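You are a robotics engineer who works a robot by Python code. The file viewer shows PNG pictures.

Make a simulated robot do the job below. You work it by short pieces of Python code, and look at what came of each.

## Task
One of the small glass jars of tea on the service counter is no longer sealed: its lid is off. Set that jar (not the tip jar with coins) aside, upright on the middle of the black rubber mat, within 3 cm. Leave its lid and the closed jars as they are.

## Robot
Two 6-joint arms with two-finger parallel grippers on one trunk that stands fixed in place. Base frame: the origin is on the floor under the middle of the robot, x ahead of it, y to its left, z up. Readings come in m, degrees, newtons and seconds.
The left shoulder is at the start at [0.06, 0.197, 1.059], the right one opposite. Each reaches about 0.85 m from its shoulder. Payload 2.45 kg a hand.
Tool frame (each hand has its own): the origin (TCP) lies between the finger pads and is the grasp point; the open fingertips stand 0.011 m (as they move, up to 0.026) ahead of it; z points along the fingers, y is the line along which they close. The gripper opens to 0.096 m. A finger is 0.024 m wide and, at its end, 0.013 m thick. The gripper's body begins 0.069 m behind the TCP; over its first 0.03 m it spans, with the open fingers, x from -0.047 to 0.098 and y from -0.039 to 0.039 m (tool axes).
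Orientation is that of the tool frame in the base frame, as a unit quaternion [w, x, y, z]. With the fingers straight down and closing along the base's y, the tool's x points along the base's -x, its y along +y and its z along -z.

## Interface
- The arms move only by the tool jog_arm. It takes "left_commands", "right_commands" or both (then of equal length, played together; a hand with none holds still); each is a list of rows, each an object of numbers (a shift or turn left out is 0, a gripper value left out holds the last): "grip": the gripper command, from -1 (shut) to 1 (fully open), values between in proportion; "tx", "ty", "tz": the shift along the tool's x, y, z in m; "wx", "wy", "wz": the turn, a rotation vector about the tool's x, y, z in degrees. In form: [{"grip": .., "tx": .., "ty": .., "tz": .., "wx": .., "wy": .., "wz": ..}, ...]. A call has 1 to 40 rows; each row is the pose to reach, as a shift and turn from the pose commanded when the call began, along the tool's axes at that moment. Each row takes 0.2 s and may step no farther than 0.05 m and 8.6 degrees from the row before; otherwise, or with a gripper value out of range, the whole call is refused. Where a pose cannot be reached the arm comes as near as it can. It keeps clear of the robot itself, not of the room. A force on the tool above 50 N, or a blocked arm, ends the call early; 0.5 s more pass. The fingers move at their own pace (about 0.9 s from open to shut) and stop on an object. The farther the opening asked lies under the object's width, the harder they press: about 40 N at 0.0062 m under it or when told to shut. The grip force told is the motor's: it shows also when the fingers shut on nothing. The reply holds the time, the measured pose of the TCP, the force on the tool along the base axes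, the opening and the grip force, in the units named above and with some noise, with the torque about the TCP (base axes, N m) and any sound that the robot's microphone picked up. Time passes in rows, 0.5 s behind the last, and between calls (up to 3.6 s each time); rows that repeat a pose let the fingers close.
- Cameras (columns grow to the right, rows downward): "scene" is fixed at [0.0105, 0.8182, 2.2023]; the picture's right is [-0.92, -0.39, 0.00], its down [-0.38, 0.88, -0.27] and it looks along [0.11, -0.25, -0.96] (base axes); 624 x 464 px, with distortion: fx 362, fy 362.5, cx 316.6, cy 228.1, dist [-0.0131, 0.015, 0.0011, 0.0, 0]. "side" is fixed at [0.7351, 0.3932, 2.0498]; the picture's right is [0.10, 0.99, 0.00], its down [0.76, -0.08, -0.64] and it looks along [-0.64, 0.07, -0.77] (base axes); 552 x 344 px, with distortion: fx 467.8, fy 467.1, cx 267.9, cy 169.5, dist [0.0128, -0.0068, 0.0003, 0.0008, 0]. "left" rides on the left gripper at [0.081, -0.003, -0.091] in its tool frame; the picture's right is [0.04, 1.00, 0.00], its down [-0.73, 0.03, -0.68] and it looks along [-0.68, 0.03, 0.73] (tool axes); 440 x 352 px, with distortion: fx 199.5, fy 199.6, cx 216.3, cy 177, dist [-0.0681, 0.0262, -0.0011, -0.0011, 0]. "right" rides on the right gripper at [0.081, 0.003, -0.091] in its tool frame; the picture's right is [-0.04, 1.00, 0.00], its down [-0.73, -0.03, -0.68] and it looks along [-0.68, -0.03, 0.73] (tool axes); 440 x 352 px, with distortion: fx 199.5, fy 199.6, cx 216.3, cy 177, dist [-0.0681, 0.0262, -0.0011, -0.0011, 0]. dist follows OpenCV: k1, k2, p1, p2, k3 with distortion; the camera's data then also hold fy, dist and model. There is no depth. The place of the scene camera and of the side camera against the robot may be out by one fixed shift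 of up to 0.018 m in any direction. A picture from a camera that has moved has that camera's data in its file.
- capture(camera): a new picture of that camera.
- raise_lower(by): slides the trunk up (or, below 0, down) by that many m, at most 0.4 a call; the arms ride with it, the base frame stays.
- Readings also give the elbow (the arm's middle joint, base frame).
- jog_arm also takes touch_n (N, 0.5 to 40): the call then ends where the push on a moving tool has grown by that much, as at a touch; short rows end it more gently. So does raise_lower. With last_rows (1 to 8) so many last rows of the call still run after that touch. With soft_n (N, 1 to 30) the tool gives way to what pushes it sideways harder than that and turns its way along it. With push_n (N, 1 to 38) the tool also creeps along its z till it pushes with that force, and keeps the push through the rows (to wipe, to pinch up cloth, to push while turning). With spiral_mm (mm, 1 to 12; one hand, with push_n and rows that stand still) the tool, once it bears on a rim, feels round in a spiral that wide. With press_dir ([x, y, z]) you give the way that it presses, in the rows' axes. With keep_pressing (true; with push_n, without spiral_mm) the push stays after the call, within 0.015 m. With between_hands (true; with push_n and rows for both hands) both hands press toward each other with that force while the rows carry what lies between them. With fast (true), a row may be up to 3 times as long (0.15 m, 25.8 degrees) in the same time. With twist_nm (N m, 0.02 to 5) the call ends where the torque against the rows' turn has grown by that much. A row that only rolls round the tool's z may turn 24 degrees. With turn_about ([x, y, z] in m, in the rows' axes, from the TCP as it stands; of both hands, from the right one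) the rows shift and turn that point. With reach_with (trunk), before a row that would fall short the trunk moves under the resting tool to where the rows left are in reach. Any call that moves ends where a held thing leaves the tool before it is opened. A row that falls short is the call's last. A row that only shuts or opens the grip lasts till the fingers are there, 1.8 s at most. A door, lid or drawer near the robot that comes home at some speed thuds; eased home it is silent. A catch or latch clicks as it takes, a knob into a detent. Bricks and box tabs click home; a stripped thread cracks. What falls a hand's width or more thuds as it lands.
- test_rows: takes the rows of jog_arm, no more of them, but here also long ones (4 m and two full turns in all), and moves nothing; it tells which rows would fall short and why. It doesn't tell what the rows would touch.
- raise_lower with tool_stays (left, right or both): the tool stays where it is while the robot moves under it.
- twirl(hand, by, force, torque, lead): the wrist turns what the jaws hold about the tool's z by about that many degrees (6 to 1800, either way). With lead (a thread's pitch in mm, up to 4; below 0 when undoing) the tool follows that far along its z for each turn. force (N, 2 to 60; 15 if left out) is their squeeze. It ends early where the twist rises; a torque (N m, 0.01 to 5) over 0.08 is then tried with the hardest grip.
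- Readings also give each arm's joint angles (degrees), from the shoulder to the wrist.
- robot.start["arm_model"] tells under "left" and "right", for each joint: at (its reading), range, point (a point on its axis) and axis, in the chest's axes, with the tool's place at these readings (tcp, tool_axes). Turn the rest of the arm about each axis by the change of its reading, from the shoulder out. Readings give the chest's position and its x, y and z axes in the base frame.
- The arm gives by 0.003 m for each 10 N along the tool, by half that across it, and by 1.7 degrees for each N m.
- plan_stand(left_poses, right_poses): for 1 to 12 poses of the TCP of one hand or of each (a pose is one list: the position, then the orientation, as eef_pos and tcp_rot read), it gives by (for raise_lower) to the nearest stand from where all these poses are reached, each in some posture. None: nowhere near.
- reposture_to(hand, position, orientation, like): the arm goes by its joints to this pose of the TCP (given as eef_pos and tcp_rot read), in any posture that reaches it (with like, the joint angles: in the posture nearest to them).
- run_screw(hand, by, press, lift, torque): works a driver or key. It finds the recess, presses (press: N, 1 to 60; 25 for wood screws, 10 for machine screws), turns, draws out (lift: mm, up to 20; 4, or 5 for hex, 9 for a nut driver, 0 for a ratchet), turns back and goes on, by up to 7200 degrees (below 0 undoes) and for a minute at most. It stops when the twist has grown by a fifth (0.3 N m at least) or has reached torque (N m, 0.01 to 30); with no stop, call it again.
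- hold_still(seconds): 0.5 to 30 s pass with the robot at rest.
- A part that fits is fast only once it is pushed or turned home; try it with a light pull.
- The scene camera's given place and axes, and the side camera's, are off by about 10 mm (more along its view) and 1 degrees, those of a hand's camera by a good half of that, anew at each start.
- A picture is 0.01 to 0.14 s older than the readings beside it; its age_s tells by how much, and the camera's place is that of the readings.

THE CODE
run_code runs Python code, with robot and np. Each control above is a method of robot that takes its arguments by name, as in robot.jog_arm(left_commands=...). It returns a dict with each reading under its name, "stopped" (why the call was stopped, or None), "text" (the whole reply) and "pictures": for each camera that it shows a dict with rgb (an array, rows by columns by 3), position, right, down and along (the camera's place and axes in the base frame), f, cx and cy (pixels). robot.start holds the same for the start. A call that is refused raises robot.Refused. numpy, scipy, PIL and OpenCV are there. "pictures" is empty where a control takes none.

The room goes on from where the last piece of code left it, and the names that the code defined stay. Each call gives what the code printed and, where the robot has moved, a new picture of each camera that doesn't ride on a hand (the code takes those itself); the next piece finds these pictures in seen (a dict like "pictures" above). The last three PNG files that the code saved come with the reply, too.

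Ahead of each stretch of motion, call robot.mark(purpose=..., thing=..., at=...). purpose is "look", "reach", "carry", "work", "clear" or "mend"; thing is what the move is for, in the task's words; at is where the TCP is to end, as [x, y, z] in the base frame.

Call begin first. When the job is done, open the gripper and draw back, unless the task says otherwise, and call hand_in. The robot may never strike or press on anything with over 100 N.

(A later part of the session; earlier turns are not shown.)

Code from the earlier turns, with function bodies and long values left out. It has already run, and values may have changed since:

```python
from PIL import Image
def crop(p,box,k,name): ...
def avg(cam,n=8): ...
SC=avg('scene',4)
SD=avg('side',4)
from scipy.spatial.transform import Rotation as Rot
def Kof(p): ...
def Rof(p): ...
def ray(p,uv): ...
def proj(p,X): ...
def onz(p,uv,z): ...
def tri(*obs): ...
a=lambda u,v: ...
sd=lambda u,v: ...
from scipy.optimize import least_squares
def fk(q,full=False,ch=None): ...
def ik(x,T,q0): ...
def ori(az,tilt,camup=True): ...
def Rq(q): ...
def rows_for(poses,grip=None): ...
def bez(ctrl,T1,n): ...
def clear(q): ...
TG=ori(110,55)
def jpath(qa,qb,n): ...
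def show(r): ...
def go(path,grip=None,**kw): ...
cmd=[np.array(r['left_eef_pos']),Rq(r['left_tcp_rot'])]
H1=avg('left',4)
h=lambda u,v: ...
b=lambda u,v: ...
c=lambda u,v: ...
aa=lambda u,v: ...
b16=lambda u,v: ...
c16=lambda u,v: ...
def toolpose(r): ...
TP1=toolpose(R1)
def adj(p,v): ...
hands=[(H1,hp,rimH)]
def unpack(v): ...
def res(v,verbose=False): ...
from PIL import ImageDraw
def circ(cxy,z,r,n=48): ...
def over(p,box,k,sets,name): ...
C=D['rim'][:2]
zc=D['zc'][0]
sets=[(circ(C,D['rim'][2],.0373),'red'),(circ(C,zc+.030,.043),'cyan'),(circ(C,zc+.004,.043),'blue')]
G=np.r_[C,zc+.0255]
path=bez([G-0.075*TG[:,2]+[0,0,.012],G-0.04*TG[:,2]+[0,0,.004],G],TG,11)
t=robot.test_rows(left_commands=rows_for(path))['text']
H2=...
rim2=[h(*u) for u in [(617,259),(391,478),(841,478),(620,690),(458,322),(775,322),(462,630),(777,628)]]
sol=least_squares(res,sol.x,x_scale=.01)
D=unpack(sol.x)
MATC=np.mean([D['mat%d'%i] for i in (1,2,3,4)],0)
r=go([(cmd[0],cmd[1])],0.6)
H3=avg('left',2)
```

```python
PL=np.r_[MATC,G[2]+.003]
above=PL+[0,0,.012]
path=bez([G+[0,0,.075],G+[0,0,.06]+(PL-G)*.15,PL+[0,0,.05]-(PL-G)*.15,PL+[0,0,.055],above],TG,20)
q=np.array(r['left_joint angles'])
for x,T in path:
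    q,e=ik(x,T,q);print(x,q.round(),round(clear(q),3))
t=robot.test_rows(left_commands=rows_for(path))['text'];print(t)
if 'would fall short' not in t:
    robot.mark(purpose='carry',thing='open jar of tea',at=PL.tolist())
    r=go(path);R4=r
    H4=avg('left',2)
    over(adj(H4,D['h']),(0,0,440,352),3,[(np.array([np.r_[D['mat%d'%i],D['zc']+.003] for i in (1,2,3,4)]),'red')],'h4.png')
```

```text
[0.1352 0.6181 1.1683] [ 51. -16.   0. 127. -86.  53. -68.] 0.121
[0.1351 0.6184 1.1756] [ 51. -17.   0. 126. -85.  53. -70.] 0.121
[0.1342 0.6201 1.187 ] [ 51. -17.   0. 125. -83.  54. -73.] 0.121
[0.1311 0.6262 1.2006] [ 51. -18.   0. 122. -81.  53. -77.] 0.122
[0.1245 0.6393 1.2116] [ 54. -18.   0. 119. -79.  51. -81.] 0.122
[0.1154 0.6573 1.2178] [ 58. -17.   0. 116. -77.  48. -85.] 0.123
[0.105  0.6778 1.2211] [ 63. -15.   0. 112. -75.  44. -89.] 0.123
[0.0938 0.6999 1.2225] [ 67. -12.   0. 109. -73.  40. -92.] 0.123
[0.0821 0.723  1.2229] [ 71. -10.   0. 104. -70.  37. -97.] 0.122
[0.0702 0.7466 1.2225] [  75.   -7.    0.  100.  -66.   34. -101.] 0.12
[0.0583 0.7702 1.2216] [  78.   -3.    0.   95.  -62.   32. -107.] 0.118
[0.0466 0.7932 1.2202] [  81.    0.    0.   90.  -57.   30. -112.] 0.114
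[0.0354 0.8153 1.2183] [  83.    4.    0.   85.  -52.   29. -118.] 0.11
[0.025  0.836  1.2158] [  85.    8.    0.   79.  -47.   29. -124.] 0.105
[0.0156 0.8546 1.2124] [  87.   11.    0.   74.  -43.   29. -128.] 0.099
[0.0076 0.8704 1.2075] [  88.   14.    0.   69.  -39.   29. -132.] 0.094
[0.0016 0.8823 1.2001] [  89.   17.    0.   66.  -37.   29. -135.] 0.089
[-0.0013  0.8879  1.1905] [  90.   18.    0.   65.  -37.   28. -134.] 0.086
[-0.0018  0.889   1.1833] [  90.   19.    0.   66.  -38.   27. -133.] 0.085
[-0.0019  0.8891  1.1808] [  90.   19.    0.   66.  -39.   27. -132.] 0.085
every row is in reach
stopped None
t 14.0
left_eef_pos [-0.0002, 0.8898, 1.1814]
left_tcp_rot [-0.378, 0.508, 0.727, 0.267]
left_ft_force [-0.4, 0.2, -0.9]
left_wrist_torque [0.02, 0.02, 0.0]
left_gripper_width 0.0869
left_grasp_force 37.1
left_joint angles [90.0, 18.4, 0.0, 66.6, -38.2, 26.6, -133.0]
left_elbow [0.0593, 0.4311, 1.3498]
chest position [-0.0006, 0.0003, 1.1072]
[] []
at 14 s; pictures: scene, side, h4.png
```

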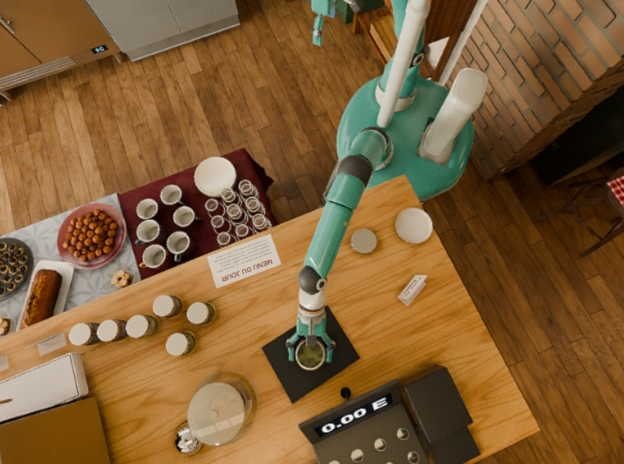

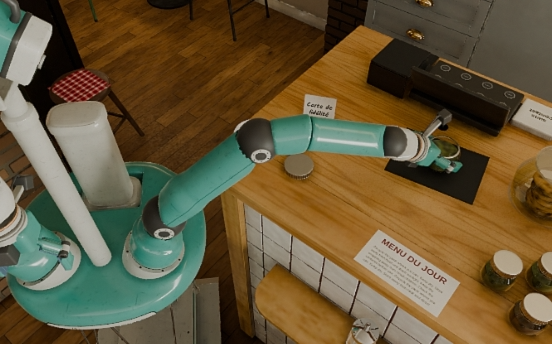

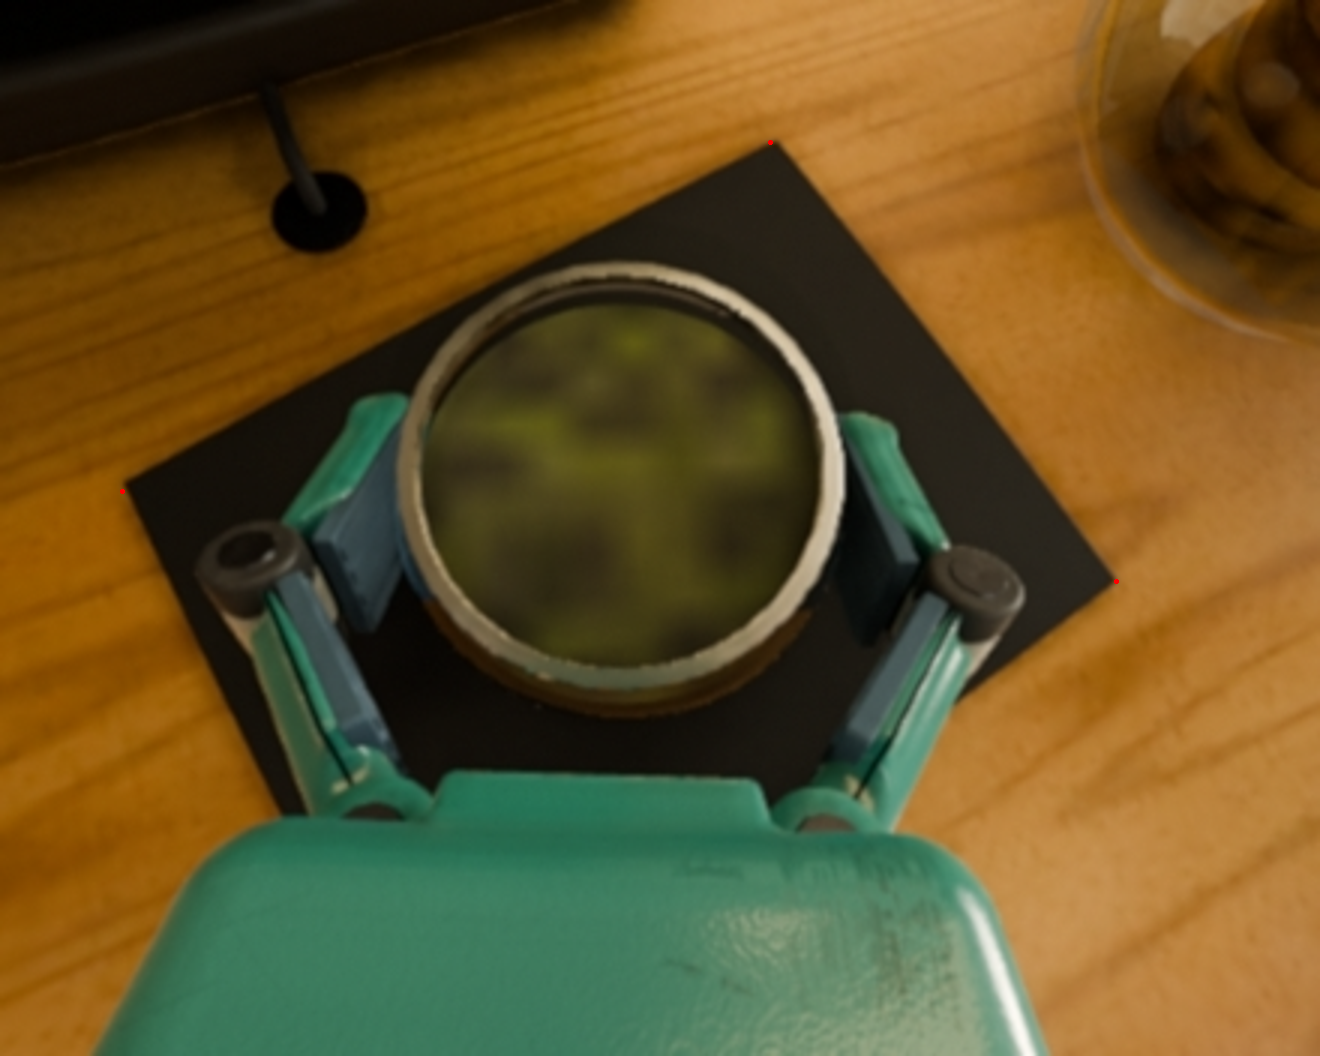

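```python
robot.mark(purpose='carry',thing='open jar of tea',at=PL.tolist())
path=[(above-[0,0,d],TG) for d in (.004,.007,.009,.011,.0125,.014,.0155,.017)]
r=go(path,touch_n=3.0);R5=r
print(r['text'][:400])
H5=avg('left',2);crop(H5,(0,0,440,352),3,'h5.png')
```

```text
stopped stopped in row 7 (left hand): the force on the tool changed by as much as was asked; the commanded pose now lies on the row's line, as far along as the tool got
t 15.8
left_eef_pos [-0.0028, 0.8886, 1.1703]
left_tcp_rot [-0.378, 0.509, 0.726, 0.266]
left_ft_force [-1.2, 0.4, 1.1]
left_wrist_torque [-0.01, -0.06, 0.0]
left_gripper_width 0.0869
left_grasp_force 37.2
left_joint angles [90.2, 18.8, 0.0, 67.8, -40.0, 25.2, -131.0]
left_elbow [0.0615, 0.4322, 1.3474]
chest position [-0.0007, 0.0001, 1.1072]
[] []
t: 15.8
left_eef_pos: [-0.0028, 0.8886, 1.1703]
left_tcp_rot: [-0.378, 0.509, 0.726, 0.266]
left_ft_force: [-1.2, 0.4, 1.1]
left_wrist_torque: [-0.01, -0.06, 0.0]
left_gripper_width: 0.0869
left_grasp_force: 37.2
left_joint angles: [90.2, 18.8, 0.0, 67.8, -40.0, 25.2, -131.0]
left_elbow: [0.0615, 0.4322, 1.3474]
right_eef_pos: [0.3011, 0.0313, 1.3488]
right_tcp_rot: [0.0, 0.0, 1.0, 0.0]
right_ft_f
at 16 s; pictures: scene, side, h5.png
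```

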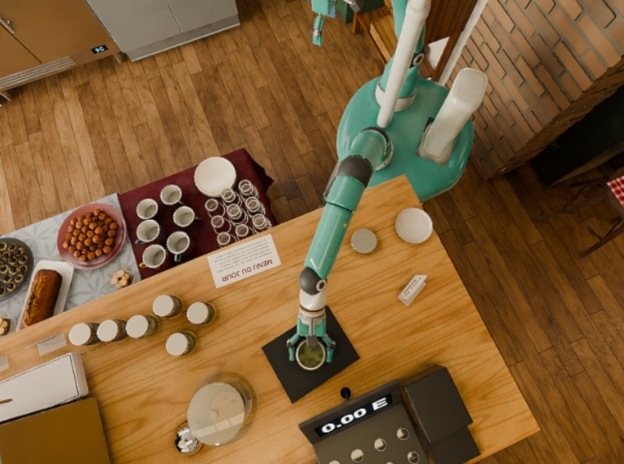

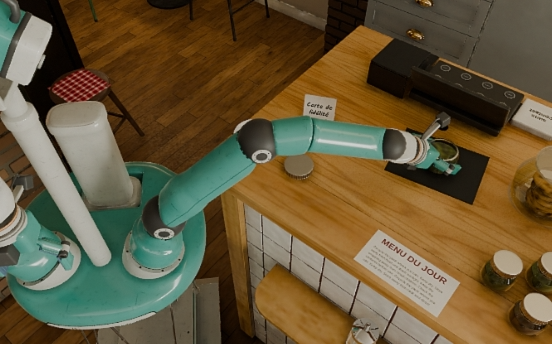

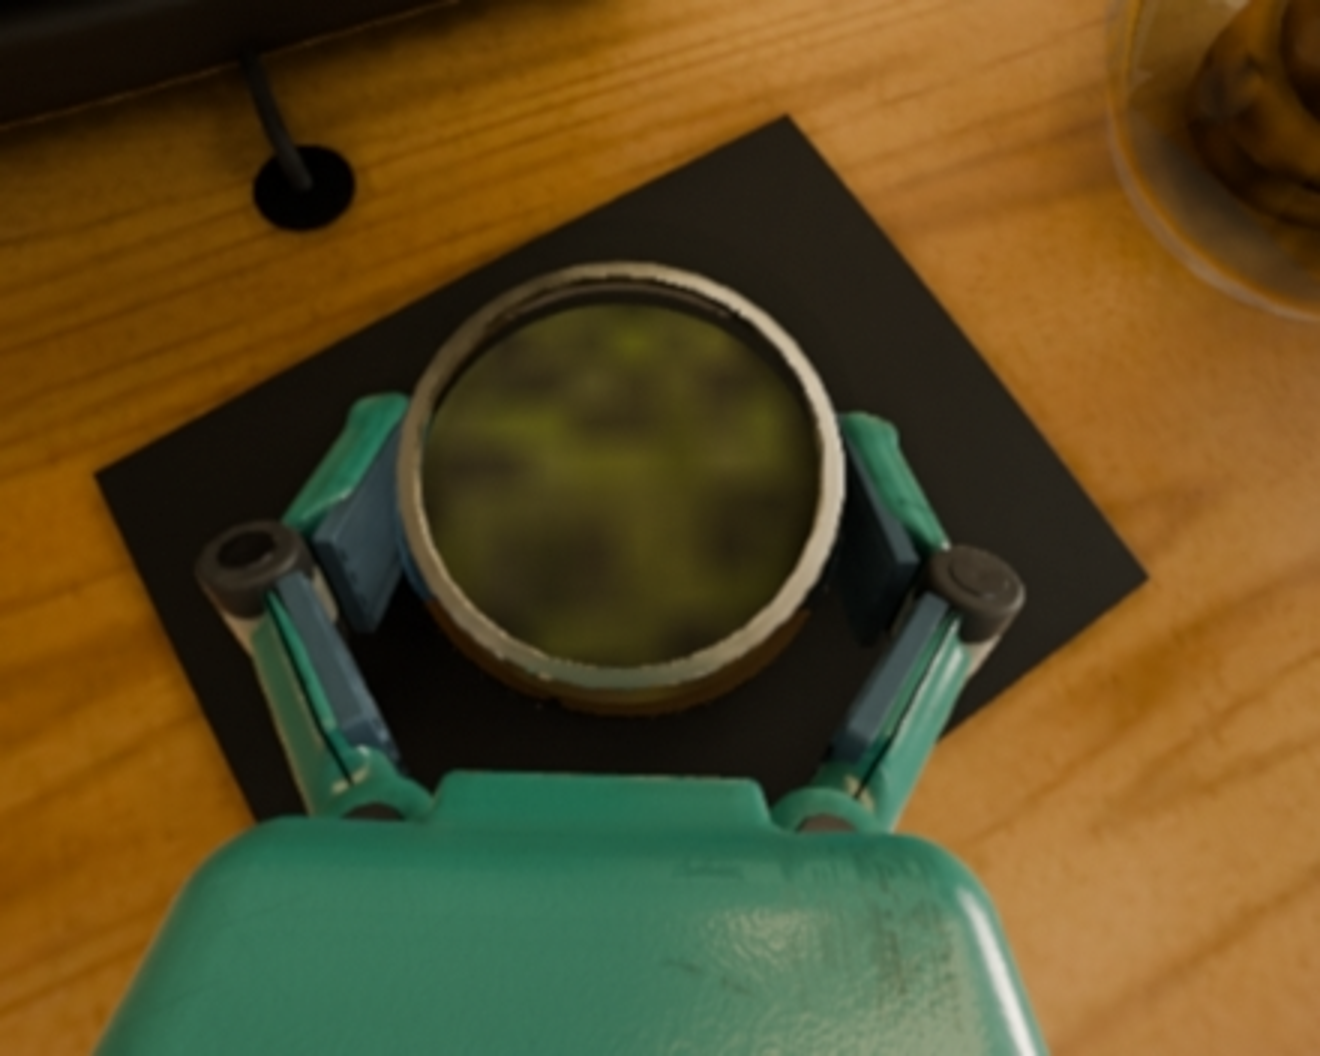

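```python
back=cmd[0]-0.16*cmd[1][:,2]+[0,0,.03]
path=[(cmd[0].copy(),cmd[1])]+bez([cmd[0]-0.07*cmd[1][:,2],back],cmd[1],12)
t=robot.test_rows(left_commands=rows_for(path))['text'];print(t)
if 'would fall short' not in t:
    robot.mark(purpose='clear',thing='open jar of tea',at=back.tolist())
    r=go(path,1.0)
    H6=avg('left',2);SC6=avg('scene',3);SD6=avg('side',3)
    zm=D['zc'][0]+.003
    st=[(circ(MATC,D['rim'][2]+.003,.0376),'red')]
    over(adj(H6,D['h']),(0,0,440,352),3,st,'a.png')
    over(adj(SC6,D['sc']),(240,200,440,420),5,st,'b.png')
    over(adj(SD6,D['sd']),(375,105,505,215),8,st,'c.png')
```

```text
every row is in reach
stopped None
t 19.3
left_eef_pos [0.0437, 0.7656, 1.2929]
left_tcp_rot [-0.377, 0.509, 0.727, 0.266]
left_ft_force [-0.2, -0.7, 0.0]
left_wrist_torque [0.07, -0.03, 0.02]
left_gripper_width 0.0962
left_grasp_force 0.0
left_joint angles [80.4, -6.4, 0.0, 84.5, -43.7, 38.1, -128.2]
left_elbow [0.0594, 0.3084, 1.4265]
chest position [-0.0006, 0.0002, 1.1072]
[] []
at 19 s; pictures: scene, side, a.png, b.png, c.png
```

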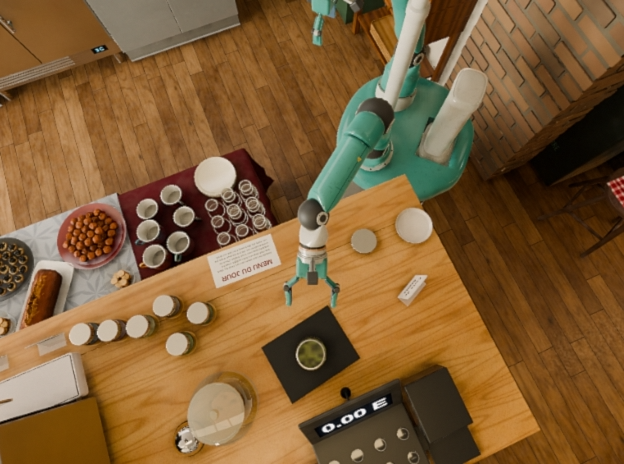

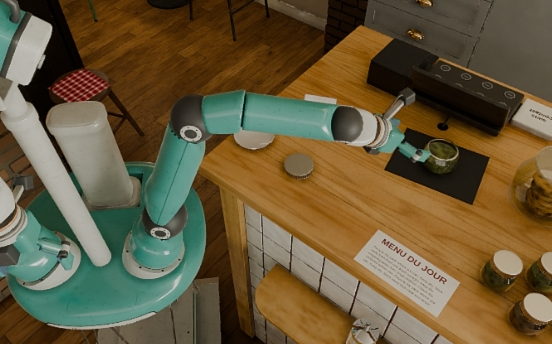

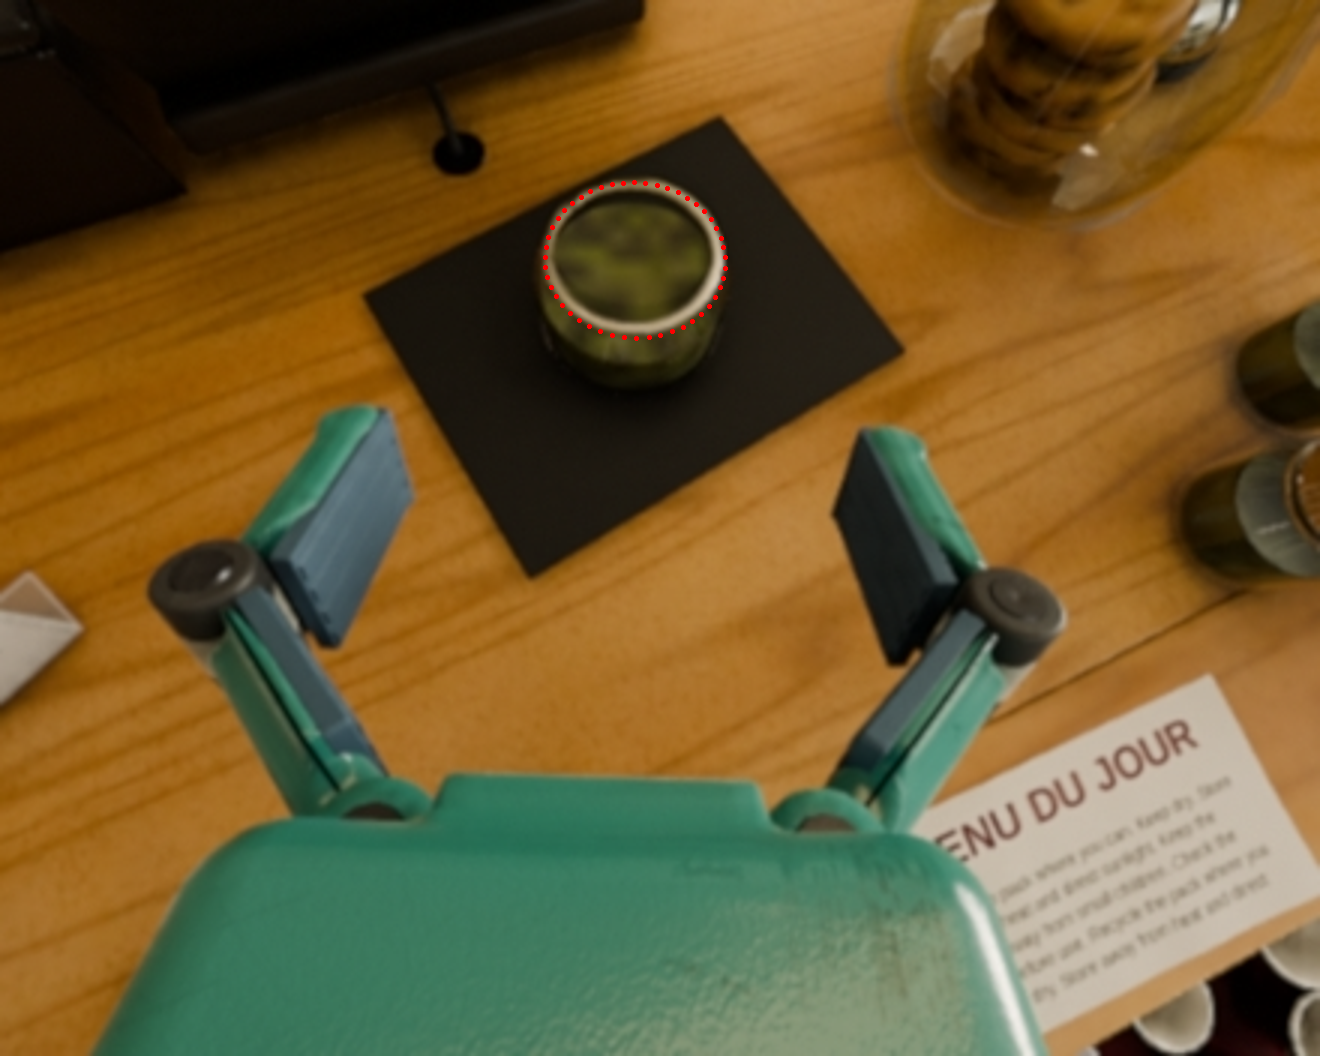

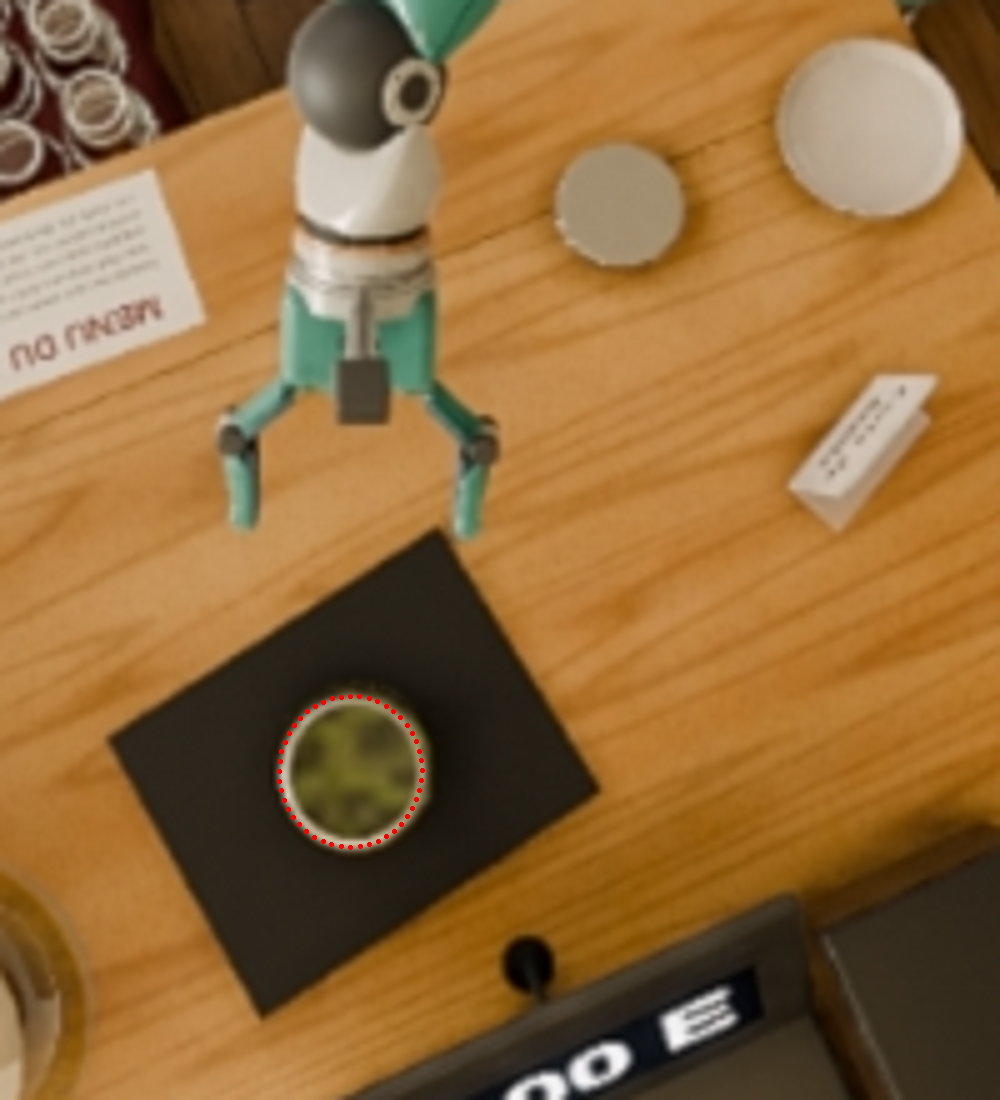

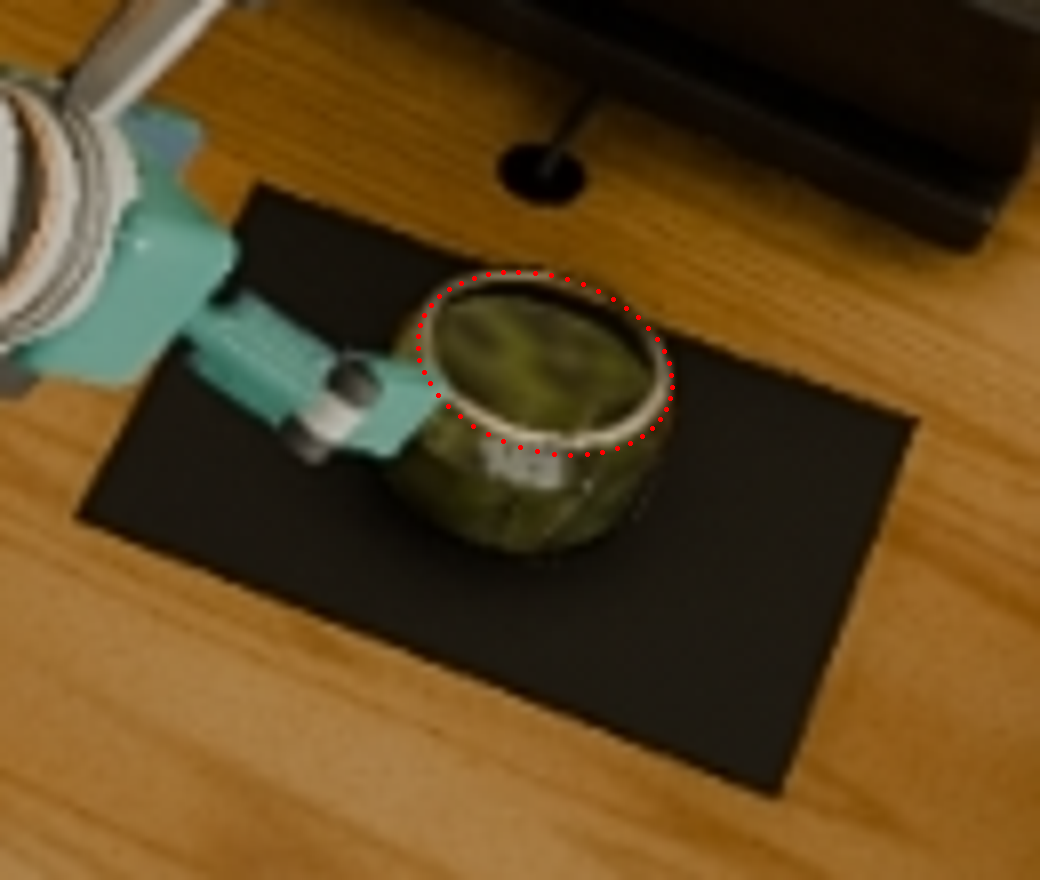

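Request:
hand_in()

```text
Handed in.
```

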